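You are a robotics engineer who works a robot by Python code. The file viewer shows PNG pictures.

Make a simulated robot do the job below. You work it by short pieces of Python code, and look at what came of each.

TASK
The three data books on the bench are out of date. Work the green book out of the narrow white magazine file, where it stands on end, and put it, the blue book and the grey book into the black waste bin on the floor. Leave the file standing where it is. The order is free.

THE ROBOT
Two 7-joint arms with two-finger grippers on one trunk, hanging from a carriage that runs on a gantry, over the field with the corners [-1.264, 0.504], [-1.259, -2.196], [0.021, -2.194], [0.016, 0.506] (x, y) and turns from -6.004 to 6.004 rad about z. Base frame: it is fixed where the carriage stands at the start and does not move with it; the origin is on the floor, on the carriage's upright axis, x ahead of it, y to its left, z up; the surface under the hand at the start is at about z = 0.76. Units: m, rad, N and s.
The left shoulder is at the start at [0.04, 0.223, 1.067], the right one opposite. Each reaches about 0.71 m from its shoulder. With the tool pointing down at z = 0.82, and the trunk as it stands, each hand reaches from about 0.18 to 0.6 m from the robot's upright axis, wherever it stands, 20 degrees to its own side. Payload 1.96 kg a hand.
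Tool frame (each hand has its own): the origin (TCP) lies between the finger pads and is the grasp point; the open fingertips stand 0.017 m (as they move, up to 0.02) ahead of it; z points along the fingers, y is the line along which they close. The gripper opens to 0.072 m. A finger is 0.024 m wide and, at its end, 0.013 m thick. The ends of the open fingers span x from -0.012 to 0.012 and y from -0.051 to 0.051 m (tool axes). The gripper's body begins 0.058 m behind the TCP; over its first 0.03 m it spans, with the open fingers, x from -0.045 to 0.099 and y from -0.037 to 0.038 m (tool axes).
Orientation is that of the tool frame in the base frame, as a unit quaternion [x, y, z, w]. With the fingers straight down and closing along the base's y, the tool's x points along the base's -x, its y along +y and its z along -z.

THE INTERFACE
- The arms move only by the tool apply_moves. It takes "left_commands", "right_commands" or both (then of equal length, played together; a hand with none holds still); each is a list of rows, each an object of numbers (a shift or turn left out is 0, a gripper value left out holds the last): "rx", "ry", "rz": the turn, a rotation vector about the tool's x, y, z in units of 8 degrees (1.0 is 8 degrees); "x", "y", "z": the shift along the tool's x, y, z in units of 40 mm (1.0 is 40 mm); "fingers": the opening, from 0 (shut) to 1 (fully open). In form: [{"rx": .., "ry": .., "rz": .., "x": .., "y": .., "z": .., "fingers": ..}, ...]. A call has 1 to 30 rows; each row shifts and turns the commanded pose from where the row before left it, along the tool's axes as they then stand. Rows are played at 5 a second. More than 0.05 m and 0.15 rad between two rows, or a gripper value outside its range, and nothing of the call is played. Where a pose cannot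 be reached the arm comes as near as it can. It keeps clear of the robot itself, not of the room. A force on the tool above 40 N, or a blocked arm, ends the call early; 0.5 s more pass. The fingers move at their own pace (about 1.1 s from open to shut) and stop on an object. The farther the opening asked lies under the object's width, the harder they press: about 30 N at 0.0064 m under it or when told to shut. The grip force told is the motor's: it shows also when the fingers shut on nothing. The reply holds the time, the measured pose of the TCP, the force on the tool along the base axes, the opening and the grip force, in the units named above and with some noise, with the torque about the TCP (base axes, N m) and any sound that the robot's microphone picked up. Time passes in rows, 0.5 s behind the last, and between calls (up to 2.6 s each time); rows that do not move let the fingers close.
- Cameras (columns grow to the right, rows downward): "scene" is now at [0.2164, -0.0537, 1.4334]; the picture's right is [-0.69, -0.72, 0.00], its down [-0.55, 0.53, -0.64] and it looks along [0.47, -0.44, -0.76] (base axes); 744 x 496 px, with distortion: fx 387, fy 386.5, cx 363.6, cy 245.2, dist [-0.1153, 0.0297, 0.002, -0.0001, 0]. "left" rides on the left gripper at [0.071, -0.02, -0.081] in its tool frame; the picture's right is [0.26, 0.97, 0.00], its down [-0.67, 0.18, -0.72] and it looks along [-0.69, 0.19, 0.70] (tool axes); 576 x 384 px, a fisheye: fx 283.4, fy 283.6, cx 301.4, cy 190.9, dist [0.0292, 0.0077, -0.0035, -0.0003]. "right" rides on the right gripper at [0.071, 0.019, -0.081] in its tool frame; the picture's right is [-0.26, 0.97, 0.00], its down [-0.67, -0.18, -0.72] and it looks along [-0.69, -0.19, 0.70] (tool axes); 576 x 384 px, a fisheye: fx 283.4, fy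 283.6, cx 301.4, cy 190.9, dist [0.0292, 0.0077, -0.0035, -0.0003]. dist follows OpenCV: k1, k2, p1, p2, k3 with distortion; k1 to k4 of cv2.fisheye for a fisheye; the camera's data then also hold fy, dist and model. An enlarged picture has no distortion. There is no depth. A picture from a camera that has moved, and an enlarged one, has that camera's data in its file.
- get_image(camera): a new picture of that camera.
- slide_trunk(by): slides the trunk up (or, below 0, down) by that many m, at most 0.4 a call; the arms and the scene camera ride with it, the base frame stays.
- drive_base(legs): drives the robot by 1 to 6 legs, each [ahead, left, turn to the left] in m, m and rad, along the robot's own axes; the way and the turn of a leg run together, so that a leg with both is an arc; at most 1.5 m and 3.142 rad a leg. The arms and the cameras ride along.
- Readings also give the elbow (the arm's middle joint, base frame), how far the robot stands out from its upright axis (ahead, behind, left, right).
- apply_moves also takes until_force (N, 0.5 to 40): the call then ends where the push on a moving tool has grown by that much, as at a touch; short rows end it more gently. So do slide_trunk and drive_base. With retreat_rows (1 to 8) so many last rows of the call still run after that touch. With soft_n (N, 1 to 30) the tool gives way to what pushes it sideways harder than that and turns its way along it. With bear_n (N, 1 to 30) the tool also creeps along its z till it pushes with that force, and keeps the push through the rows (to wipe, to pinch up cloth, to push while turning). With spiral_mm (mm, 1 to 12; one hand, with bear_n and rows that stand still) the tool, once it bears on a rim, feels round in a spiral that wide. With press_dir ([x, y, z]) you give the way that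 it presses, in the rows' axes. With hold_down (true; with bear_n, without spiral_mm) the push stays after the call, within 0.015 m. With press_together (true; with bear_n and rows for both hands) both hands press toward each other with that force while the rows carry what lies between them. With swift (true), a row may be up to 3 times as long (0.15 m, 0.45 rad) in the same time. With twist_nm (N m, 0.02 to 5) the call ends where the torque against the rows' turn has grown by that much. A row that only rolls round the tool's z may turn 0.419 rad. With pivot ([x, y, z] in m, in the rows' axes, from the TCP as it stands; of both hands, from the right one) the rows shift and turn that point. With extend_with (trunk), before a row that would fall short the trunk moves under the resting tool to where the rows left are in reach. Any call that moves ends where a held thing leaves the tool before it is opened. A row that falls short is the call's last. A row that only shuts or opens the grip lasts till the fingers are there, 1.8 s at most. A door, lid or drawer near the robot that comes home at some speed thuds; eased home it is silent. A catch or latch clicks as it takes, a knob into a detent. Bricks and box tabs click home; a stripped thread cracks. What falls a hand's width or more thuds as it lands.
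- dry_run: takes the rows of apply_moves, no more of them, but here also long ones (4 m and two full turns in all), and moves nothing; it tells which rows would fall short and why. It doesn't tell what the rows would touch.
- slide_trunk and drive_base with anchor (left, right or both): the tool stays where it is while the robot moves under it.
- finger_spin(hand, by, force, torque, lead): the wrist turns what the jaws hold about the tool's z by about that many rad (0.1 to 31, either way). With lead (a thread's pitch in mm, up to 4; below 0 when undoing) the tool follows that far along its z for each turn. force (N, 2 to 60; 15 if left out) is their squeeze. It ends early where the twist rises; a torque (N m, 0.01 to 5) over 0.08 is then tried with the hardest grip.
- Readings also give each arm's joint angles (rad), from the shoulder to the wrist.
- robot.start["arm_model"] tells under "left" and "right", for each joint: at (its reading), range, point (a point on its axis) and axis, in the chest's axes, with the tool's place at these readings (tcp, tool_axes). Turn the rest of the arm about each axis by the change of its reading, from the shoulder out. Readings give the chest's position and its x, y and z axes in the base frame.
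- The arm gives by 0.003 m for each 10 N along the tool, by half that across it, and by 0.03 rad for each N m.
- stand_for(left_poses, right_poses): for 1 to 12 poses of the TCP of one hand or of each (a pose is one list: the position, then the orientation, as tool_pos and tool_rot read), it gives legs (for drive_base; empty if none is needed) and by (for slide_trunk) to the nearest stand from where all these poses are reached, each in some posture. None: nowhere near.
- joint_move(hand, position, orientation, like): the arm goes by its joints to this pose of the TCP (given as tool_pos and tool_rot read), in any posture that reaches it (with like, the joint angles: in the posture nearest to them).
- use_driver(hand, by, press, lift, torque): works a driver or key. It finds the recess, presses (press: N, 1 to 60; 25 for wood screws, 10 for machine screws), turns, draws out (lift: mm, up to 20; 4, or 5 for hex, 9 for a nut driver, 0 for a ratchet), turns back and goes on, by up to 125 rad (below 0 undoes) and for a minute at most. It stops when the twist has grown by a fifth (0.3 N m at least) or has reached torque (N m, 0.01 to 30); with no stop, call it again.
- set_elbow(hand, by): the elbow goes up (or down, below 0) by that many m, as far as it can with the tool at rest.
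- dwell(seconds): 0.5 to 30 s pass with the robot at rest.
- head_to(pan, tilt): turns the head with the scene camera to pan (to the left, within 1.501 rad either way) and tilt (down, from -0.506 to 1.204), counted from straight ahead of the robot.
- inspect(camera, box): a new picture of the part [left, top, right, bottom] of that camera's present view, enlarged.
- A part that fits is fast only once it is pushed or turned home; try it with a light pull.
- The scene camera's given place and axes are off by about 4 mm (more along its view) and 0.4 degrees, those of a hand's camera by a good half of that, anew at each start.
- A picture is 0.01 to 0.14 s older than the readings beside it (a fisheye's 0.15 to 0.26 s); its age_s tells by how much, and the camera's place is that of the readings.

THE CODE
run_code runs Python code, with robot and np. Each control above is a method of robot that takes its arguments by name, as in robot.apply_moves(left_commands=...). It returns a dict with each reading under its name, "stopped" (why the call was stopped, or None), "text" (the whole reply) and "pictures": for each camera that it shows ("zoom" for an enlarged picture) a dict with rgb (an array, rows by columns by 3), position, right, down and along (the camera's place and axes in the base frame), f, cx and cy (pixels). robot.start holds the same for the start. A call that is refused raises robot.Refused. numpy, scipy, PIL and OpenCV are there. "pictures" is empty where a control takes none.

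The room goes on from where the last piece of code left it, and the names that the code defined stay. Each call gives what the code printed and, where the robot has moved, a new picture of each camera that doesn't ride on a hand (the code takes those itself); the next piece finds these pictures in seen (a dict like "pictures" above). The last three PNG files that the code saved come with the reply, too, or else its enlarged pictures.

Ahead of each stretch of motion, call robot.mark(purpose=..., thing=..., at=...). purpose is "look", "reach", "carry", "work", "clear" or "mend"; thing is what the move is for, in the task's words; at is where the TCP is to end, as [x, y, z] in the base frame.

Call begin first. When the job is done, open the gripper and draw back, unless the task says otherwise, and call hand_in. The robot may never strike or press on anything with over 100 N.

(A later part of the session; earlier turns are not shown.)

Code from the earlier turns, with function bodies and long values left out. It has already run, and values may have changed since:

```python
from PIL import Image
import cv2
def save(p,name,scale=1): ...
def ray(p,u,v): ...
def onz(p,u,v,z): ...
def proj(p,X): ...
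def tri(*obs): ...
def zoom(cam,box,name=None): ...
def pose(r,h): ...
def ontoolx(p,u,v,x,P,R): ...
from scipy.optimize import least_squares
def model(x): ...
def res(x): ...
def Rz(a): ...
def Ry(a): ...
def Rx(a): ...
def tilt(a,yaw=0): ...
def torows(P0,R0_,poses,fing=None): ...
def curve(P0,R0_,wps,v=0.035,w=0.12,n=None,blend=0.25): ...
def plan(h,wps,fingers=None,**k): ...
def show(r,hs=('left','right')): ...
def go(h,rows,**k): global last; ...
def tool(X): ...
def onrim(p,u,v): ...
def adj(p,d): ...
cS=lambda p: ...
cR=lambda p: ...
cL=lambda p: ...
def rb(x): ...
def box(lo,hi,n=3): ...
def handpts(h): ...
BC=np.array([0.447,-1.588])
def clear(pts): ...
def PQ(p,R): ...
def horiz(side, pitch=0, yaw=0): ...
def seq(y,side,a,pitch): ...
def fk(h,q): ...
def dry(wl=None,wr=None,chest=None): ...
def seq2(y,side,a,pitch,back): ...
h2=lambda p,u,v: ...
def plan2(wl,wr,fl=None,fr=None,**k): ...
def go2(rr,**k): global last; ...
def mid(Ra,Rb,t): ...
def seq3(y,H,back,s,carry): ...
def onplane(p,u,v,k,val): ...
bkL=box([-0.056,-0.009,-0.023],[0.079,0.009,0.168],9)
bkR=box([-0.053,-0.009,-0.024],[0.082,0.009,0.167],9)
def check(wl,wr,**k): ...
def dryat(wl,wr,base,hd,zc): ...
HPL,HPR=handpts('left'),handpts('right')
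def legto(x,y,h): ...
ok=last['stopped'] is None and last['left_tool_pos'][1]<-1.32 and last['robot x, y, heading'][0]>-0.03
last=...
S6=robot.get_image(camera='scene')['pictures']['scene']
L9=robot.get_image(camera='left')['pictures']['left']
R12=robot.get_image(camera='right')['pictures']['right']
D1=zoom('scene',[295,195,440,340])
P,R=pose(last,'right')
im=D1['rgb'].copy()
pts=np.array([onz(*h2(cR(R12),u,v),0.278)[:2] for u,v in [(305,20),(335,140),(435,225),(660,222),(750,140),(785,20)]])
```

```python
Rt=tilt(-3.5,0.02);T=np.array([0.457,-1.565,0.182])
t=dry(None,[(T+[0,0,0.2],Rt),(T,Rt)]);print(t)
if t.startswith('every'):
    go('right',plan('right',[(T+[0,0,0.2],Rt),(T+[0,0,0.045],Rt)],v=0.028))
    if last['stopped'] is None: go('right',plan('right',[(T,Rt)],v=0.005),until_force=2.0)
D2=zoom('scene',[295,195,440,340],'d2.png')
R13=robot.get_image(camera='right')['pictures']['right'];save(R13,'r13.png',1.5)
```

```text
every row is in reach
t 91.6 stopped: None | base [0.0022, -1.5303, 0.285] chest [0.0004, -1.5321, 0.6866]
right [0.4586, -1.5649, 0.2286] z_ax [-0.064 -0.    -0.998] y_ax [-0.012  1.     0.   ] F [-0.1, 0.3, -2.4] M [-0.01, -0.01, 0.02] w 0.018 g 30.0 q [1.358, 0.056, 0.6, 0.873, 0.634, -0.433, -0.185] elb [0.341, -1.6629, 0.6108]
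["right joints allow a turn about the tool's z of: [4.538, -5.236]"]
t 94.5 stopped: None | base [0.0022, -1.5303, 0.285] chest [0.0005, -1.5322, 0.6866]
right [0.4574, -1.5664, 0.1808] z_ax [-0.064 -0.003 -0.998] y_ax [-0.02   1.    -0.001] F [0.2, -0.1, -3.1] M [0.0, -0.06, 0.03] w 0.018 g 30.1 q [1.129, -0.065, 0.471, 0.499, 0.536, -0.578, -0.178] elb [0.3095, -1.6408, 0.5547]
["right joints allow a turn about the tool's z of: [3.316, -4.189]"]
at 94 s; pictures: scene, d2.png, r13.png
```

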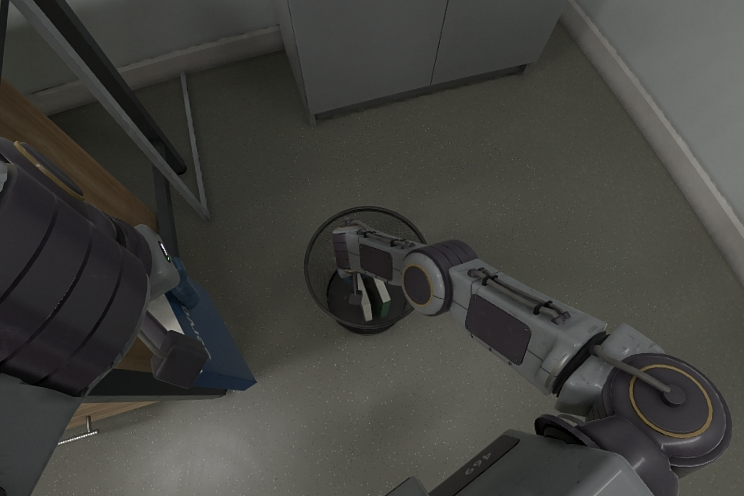

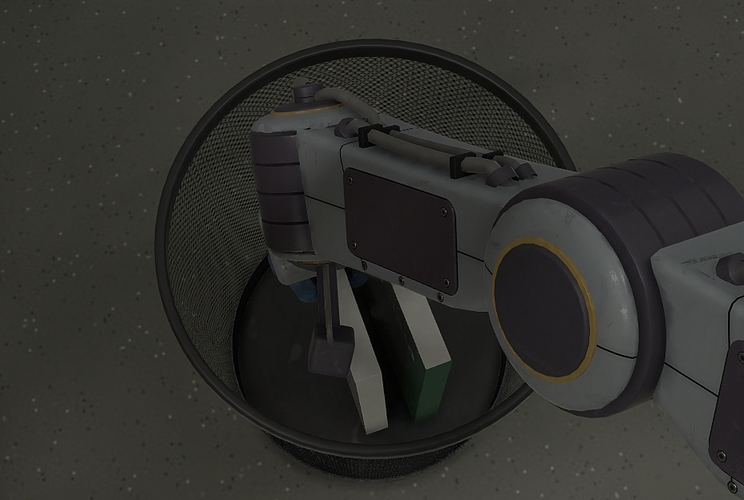

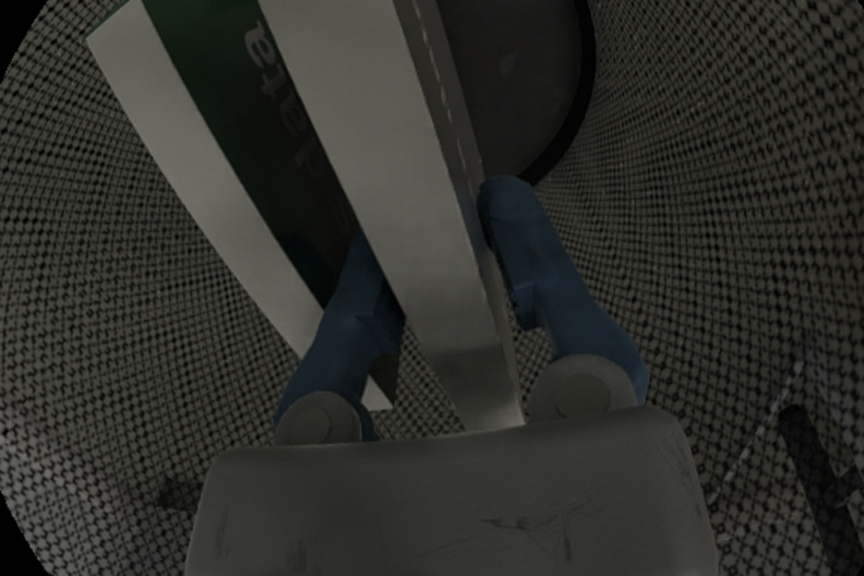

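```python
robot.mark(purpose='clear',thing='grey book',at=[0.43,-1.60,0.50])
P,R=pose(last,'right')
rows=plan('right',[(P+[0,0,0.16],R),([0.43,-1.60,0.50],tilt(0,0.15))],v=0.03)
for r in rows[5:]: r['fingers']=1.0
go('right',[dict(fingers=0.37),dict()]+rows)
D3=zoom('scene',[295,195,440,340],'d3.png')
if last['stopped'] is None:
    robot.mark(purpose='carry',thing='blue book',at=[0.458,-1.536,0.22])
    last=robot.drive_base(legs=[[0,0,-0.6]]);show(last)
S7=robot.get_image(camera='scene')['pictures']['scene'];save(S7,'s7.png',2)
L10=robot.get_image(camera='left')['pictures']['left'];save(L10,'l10.png',2)
```

```text
t 98.4 stopped: None | base [0.0022, -1.5303, 0.285] chest [0.0006, -1.532, 0.6859]
right [0.4292, -1.6006, 0.4988] z_ax [ 0.004  0.002 -1.   ] y_ax [-0.146  0.989  0.002] F [0.5, -0.9, -0.2] M [0.01, 0.0, 0.0] w 0.0714 g 0.1 q [2.222, 0.473, 0.827, 1.84, 1.025, -0.443, -0.162] elb [0.3241, -1.7724, 0.817]
["right joints allow a turn about the tool's z of: [3.316, -3.142]"]
t 100.5 stopped: None | base [0.0047, -1.5331, -0.308] chest [0.0016, -1.5319, 0.6867]
left [0.3669, -1.5716, 0.7091] z_ax [ 0.005  0.007 -1.   ] y_ax [0.304 0.953 0.009] F [0.0, 0.1, -3.7] M [-0.04, -0.02, 0.02] w 0.0179 g 30.1 q [2.693, 0.037, 0.93, 1.475, 1.211, -1.162, -0.307] elb [0.2271, -1.3799, 0.9133]
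right [0.3175, -1.8259, 0.499] z_ax [ 0.003  0.003 -1.   ] y_ax [0.42  0.908 0.004] F [0.5, 0.0, 0.4] M [-0.03, 0.05, 0.01] w 0.0714 g 0.0 q [2.222, 0.473, 0.824, 1.838, 1.021, -0.443, -0.171] elb [0.1343, -1.913, 0.8176]
at 100 s; pictures: scene, d3.png, s7.png, l10.png
```

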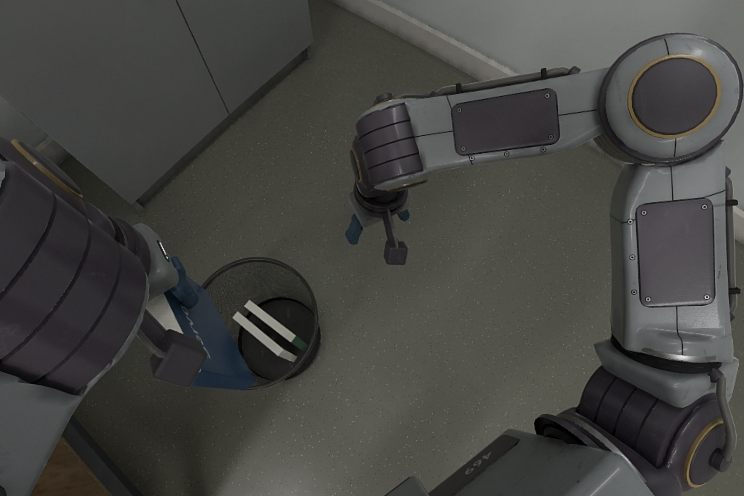

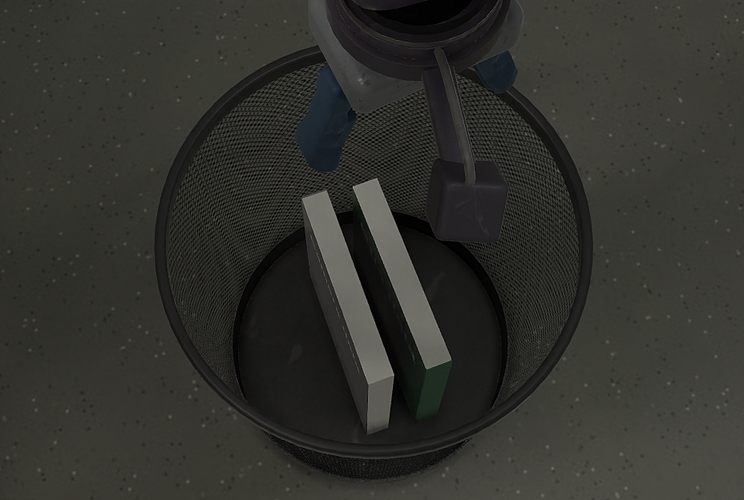

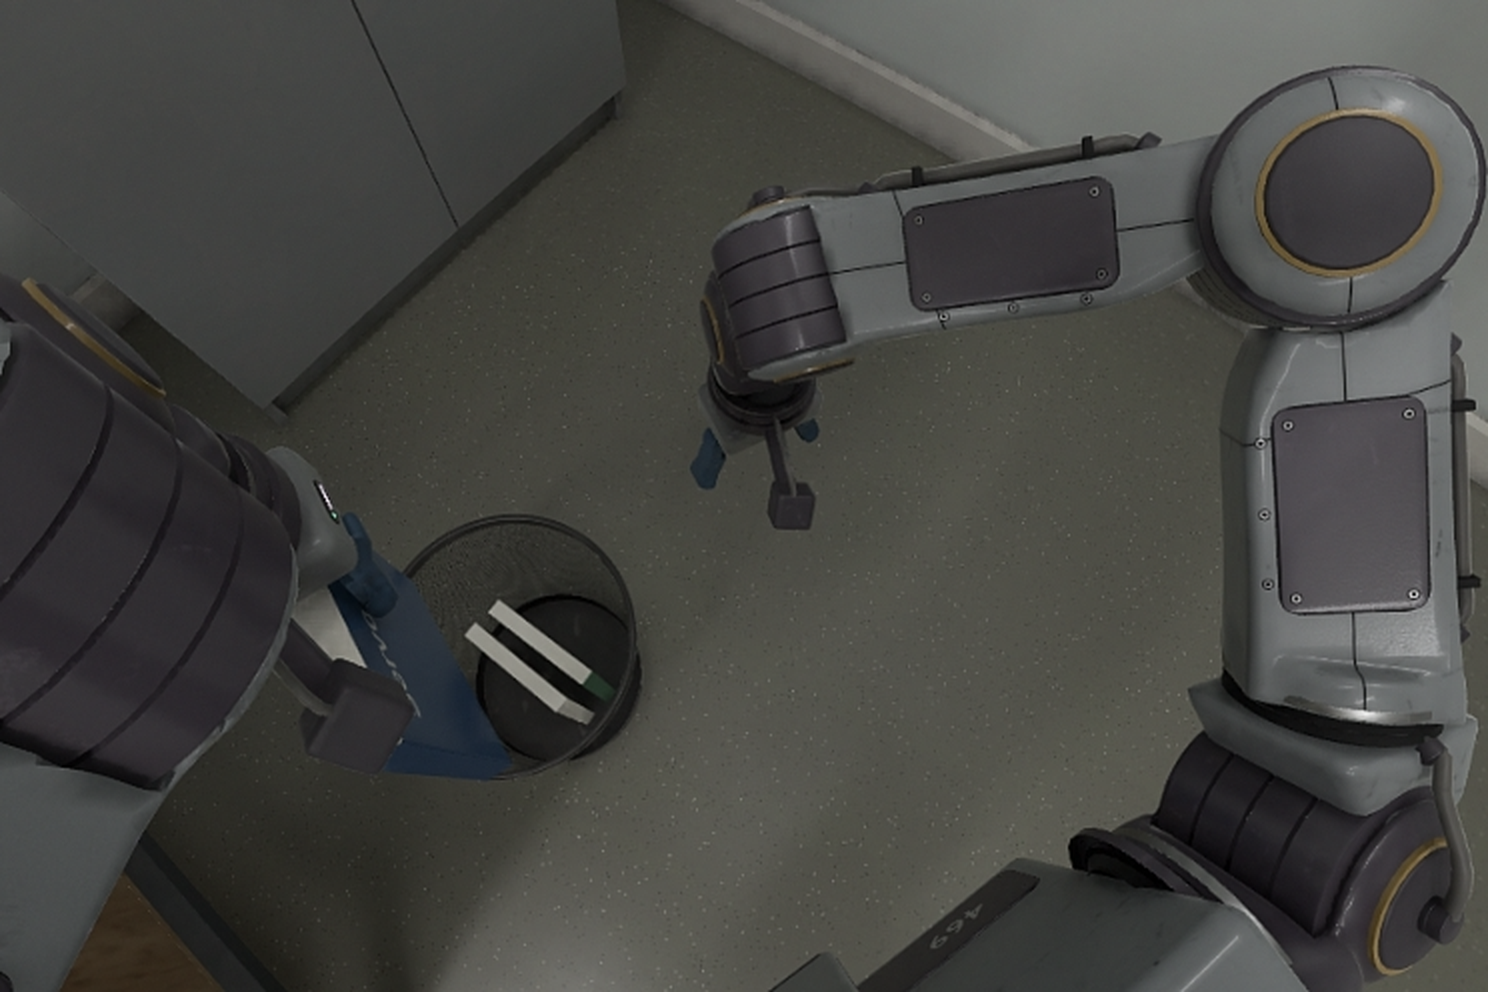

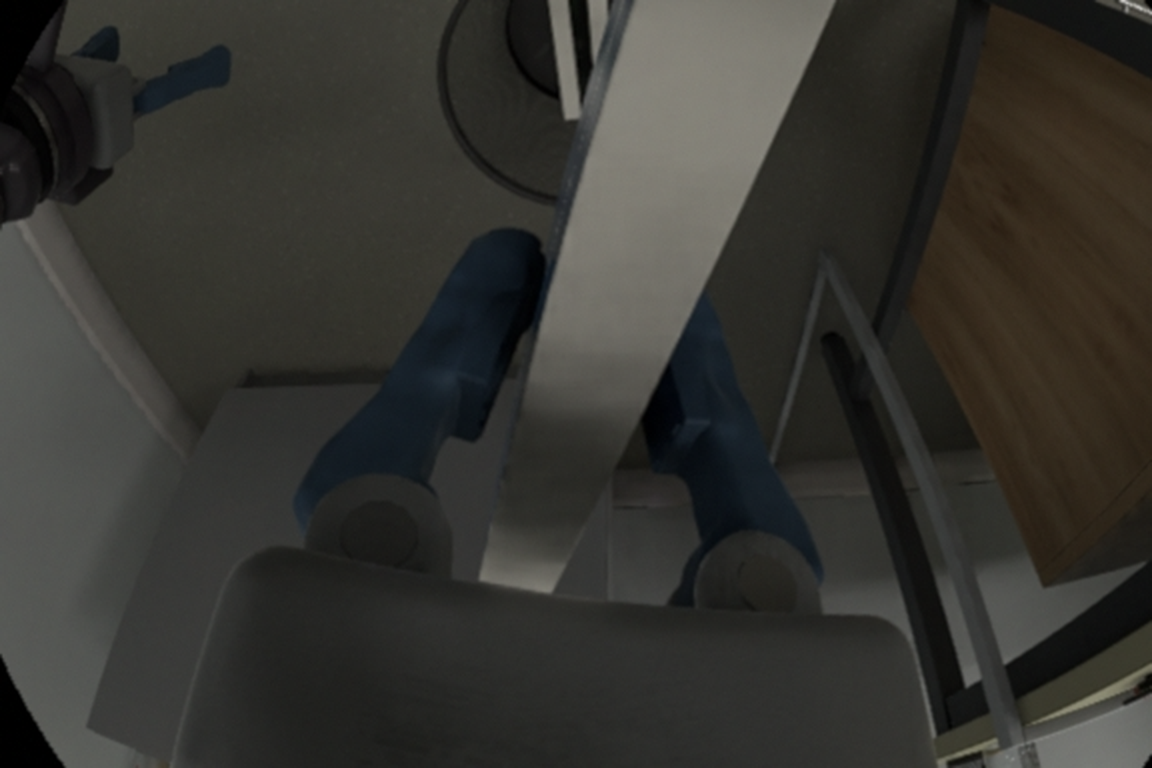

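```python
print('grey',[onz(cS(D3),u,v,0.197) for u,v in [(302,198),(327,191),(368,384),(394,373)]])
print('grey',[onz(*h2(cS(S7),u,v),0.197) for u,v in [(464,635),(475,623),(556,713),(567,700)]])
Rt=tilt(-2,0.03);T=np.array([0.457,-1.533,0.2])
t=dry([(T+[0,0,0.3],Rt),(T-[0,0,0.02],Rt)],None);print(t)
if t.startswith('every'): go('left',plan('left',[(T+[0,0,0.3],Rt)],v=0.03))
D4=zoom('scene',[130,220,340,400])
P,R=pose(last,'left')
im=D4['rgb'].copy()
for X in P+R.apply(box([-0.056,-0.009,-0.023],[0.079,0.009,0.168],2)):
    u,v=proj(cS(D4),X);cv2.circle(im,(int(round(u)),int(round(v))),1,(255,0,0),-1)
for a in np.linspace(0,6.28,24):
    for r_,z in ((0.127,0.278),(0.102,0.005)):
        u,v=proj(cS(D4),[BC[0]+r_*np.cos(a),BC[1]+r_*np.sin(a),z]);cv2.circle(im,(int(round(u)),int(round(v))),1,(0,255,255),-1)
Image.fromarray(im).resize((1488,1000),Image.LANCZOS).save('ov.png')
R14=robot.get_image(camera='right')['pictures']['right']
im=R14['rgb'].copy()
for X in P+R.apply(box([-0.056,-0.009,-0.023],[0.079,0.009,0.168],2)):
    u,v=proj(cR(R14),X);cv2.circle(im,(int(round(u)),int(round(v))),1,(255,0,0),-1)
Image.fromarray(im).resize((1152,768),Image.LANCZOS).save('ov2.png')
```

```text
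grey [array([ 0.5115, -1.5605,  0.197 ]), array([ 0.5111, -1.578 ,  0.197 ]), array([ 0.3779, -1.5633,  0.197 ]), array([ 0.3795, -1.5813,  0.197 ])]
grey [array([ 0.5135, -1.5643,  0.197 ]), array([ 0.5132, -1.5817,  0.197 ]), array([ 0.3776, -1.5669,  0.197 ]), array([ 0.3775, -1.5844,  0.197 ])]
every row is in reach
t 102.9 stopped: None | base [0.0047, -1.5331, -0.308] chest [0.0025, -1.5316, 0.6859]
left [0.4558, -1.5367, 0.5019] z_ax [-0.034 -0.    -0.999] y_ax [-0.028  1.     0.   ] F [-0.4, -0.3, -2.1] M [-0.02, -0.03, -0.04] w 0.0179 g 29.8 q [2.142, 0.215, 0.813, 1.506, 0.983, -0.627, 0.019] elb [0.3363, -1.3677, 0.8087]
["left joints allow a turn about the tool's z of: [3.84, -3.142]"]
at 103 s; pictures: scene, ov.png, ov2.png
```

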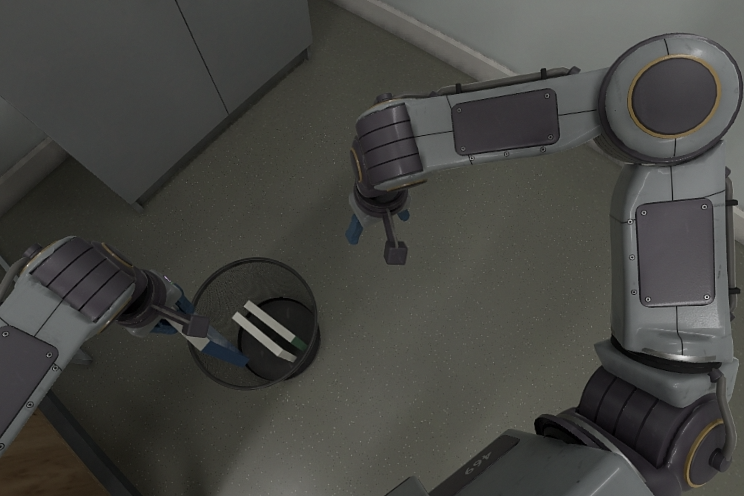

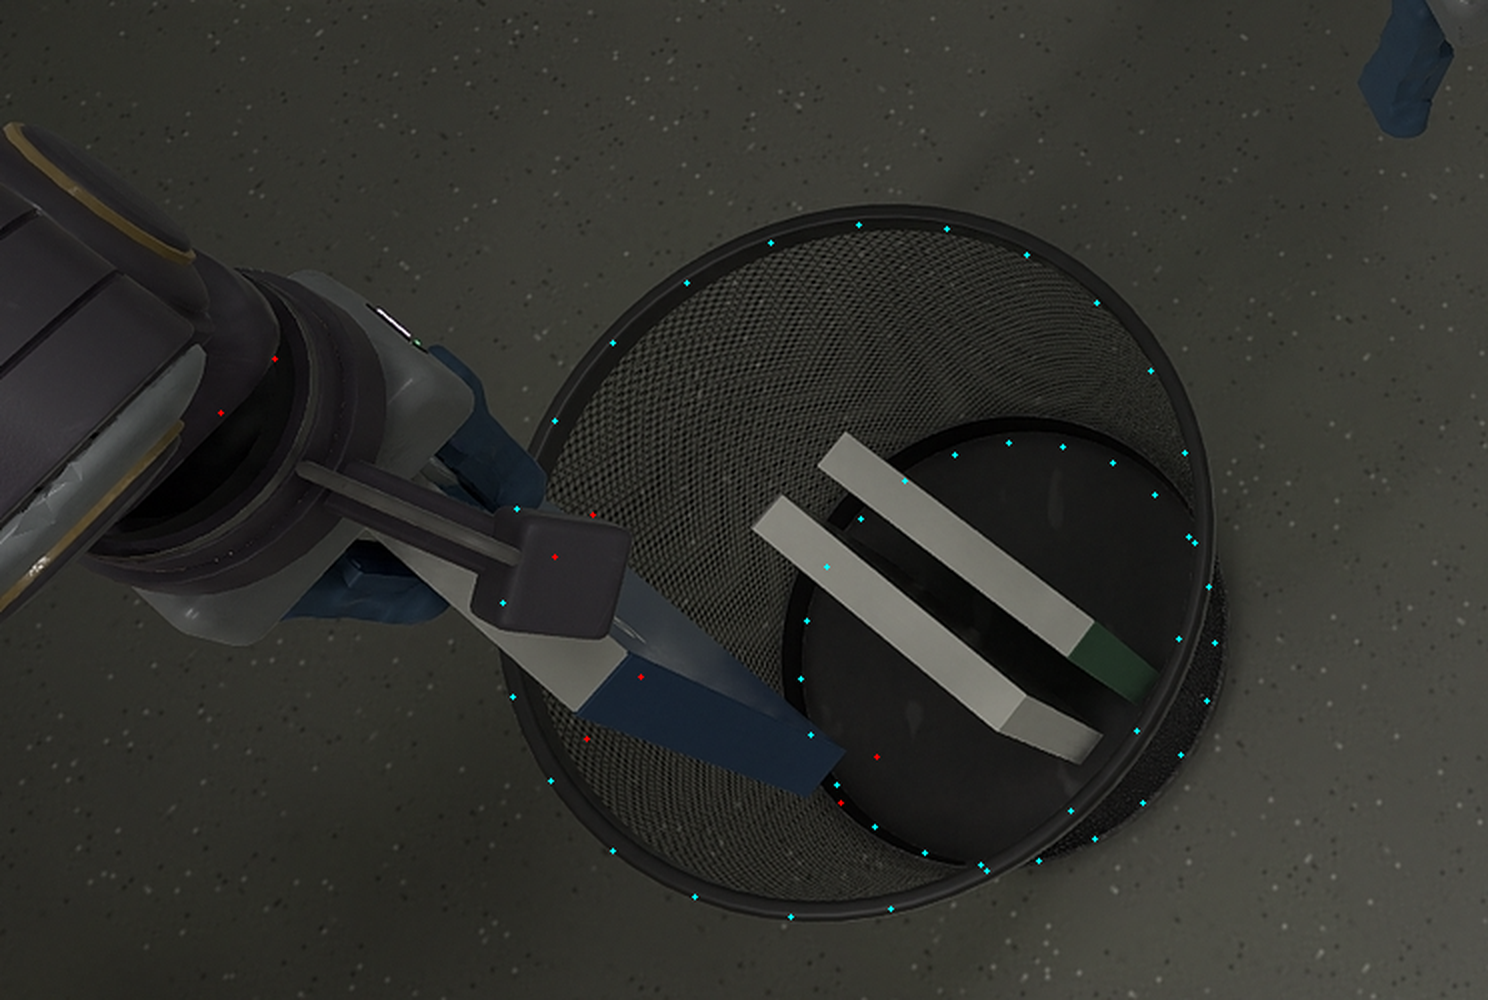

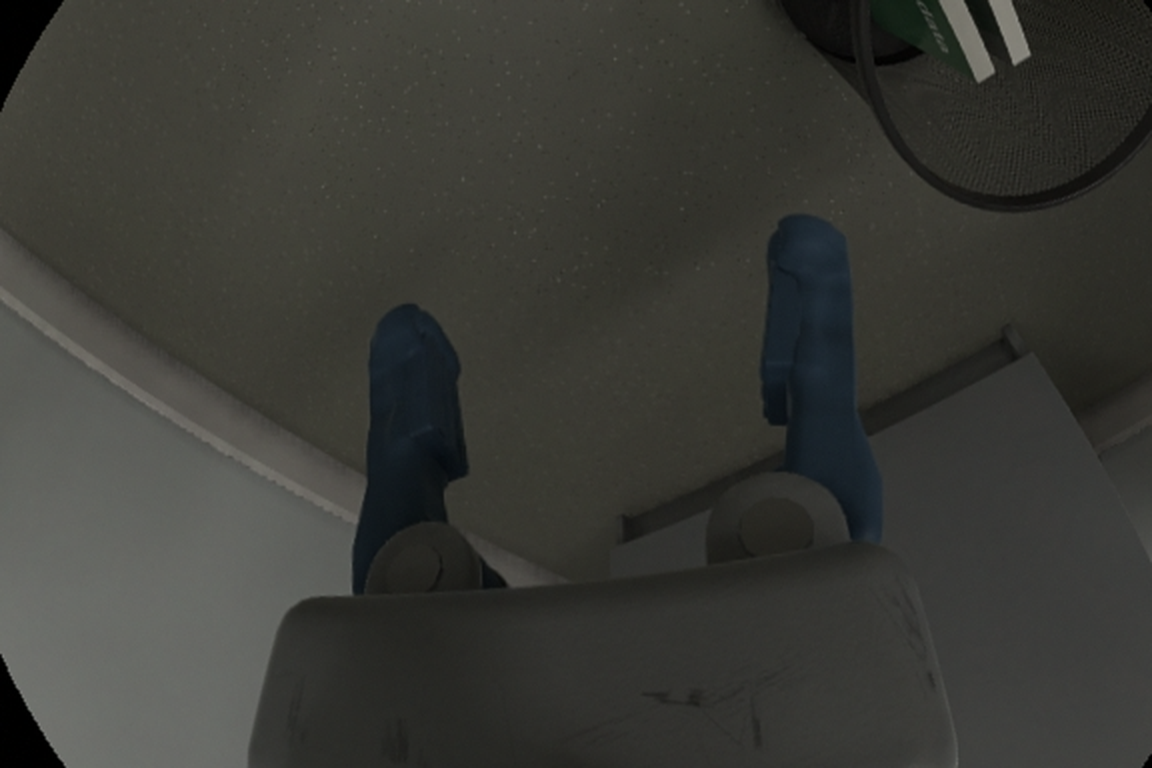

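```python
T=np.array([0.456,-1.5365,0.204])
go('left',plan('left',[(T+[0,0,0.04],Rt)],v=0.026))
if last['stopped'] is None:
    P,R=pose(last,'left')
    go('left',plan('left',[([P[0],P[1],0.204],R)],v=0.005),until_force=2.5)
D5=zoom('scene',[170,245,335,400],'d5.png')
L11=robot.get_image(camera='left')['pictures']['left'];save(L11,'l11.png',1.5)
```

```text
t 105.7 stopped: None | base [0.0047, -1.5331, -0.308] chest [0.0015, -1.5323, 0.688]
left [0.4546, -1.5333, 0.243] z_ax [-0.038 -0.001 -0.999] y_ax [-0.032  0.999  0.001] F [0.0, -0.4, -3.3] M [-0.01, -0.06, -0.02] w 0.0179 g 29.4 q [1.412, 0.019, 0.616, 0.946, 0.653, -0.386, -0.049] elb [0.3469, -1.4159, 0.6229]
["left joints allow a turn about the tool's z of: [4.014, -4.363]"]
t 108.3 stopped: None | base [0.0047, -1.5331, -0.308] chest [0.0016, -1.5322, 0.688]
left [0.4554, -1.5352, 0.2032] z_ax [-0.036 -0.001 -0.999] y_ax [-0.028  1.     0.001] F [-0.3, -0.4, -2.8] M [-0.02, -0.04, 0.02] w 0.0179 g 30.1 q [1.234, -0.077, 0.527, 0.654, 0.588, -0.489, -0.065] elb [0.3209, -1.4339, 0.5803]
["left joints allow a turn about the tool's z of: [4.538, -3.491]"]
at 108 s; pictures: scene, d5.png, l11.png
```

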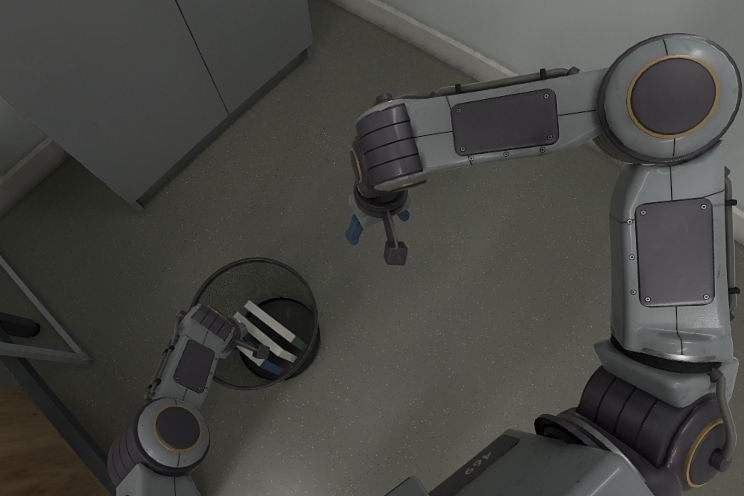

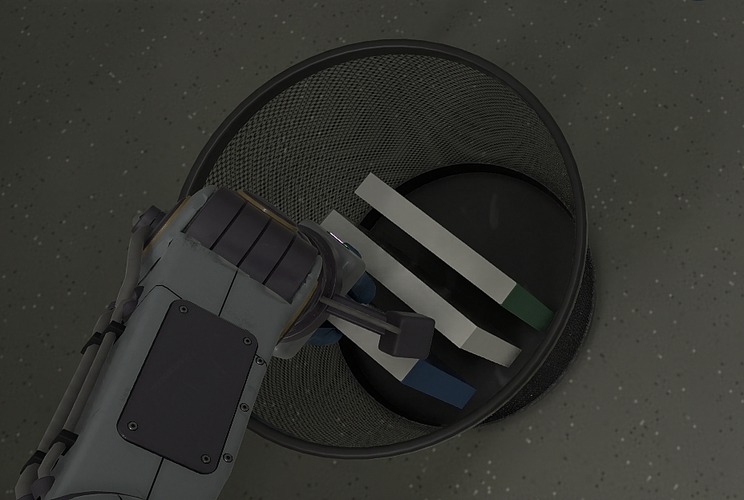

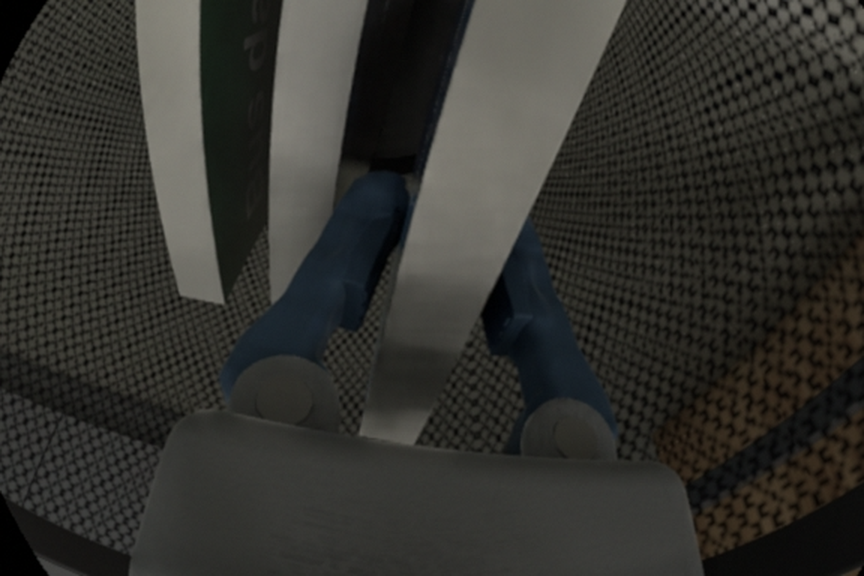

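```python
robot.mark(purpose='clear',thing='blue book',at=[0.41,-1.50,0.52])
P,R=pose(last,'left')
rows=plan('left',[(P+[0,0,0.15],R),([0.41,-1.50,0.52],tilt(0,-0.1))],v=0.03)
for r in rows[5:]: r['fingers']=1.0
go('left',[dict(fingers=0.36),dict()]+rows)
D6=zoom('scene',[170,245,335,400],'d6.png')
R15=robot.get_image(camera='right')['pictures']['right'];save(R15,'r15.png',1.5)
L12=robot.get_image(camera='left')['pictures']['left'];save(L12,'l12.png',1.5)
```

```text
t 112.3 stopped: None | base [0.0047, -1.5331, -0.308] chest [0.0018, -1.5322, 0.6883]
left [0.4111, -1.498, 0.5191] z_ax [-0.    -0.004 -1.   ] y_ax [ 0.094  0.996 -0.004] F [-0.8, -0.1, 0.4] M [0.02, 0.01, 0.02] w 0.0717 g 0.1 q [2.281, 0.403, 0.862, 1.878, 1.005, -0.504, 0.028] elb [0.3217, -1.3107, 0.8382]
["left joints allow a turn about the tool's z of: [3.316, -2.967]"]
at 112 s; pictures: scene, d6.png, r15.png, l12.png
```

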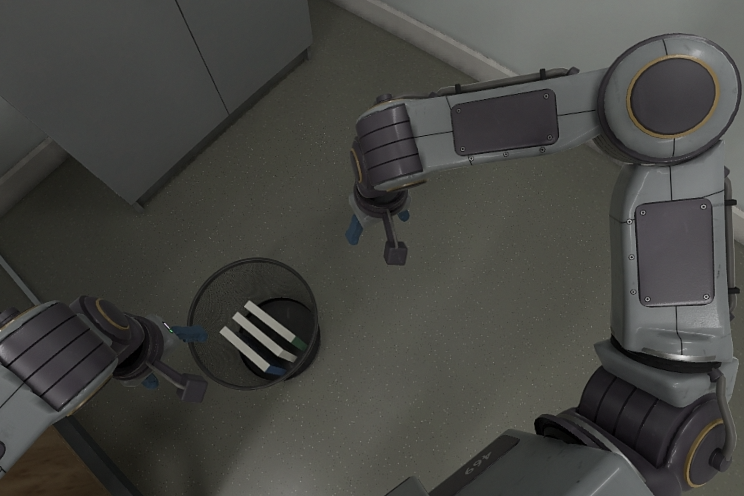

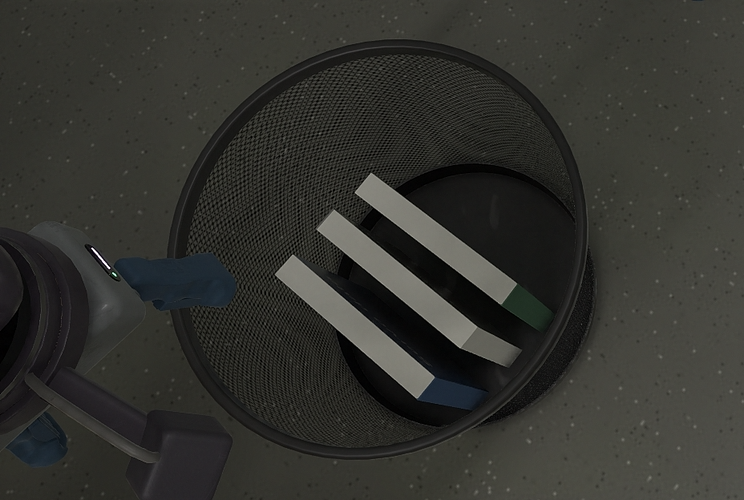

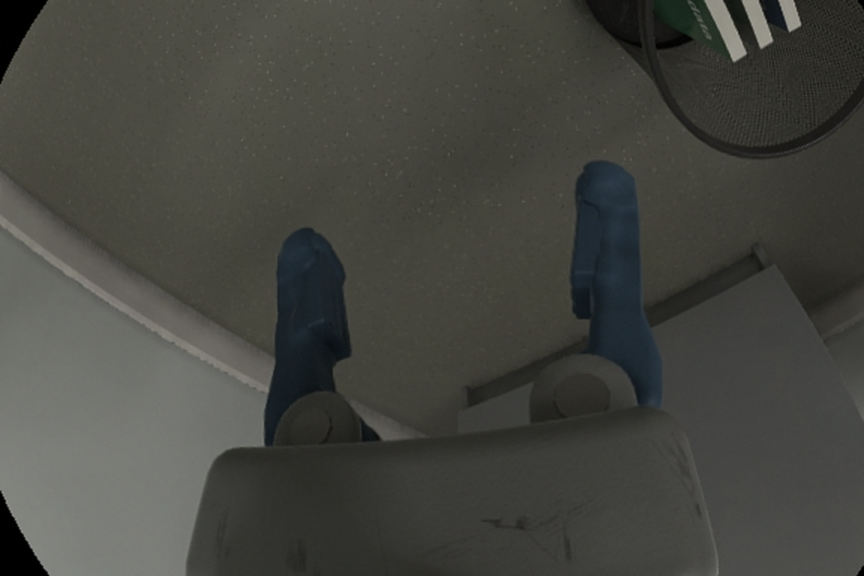

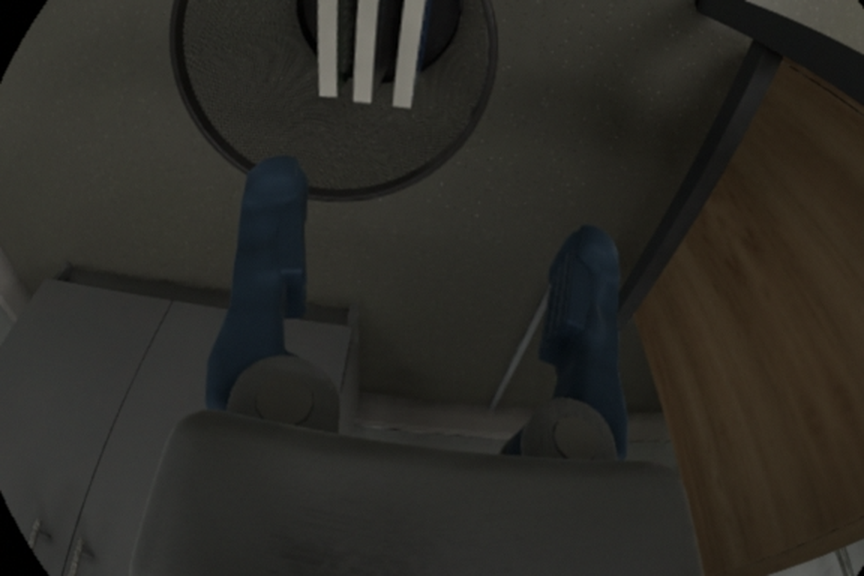

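Request:
hand_in()

```text
Handed in.
```

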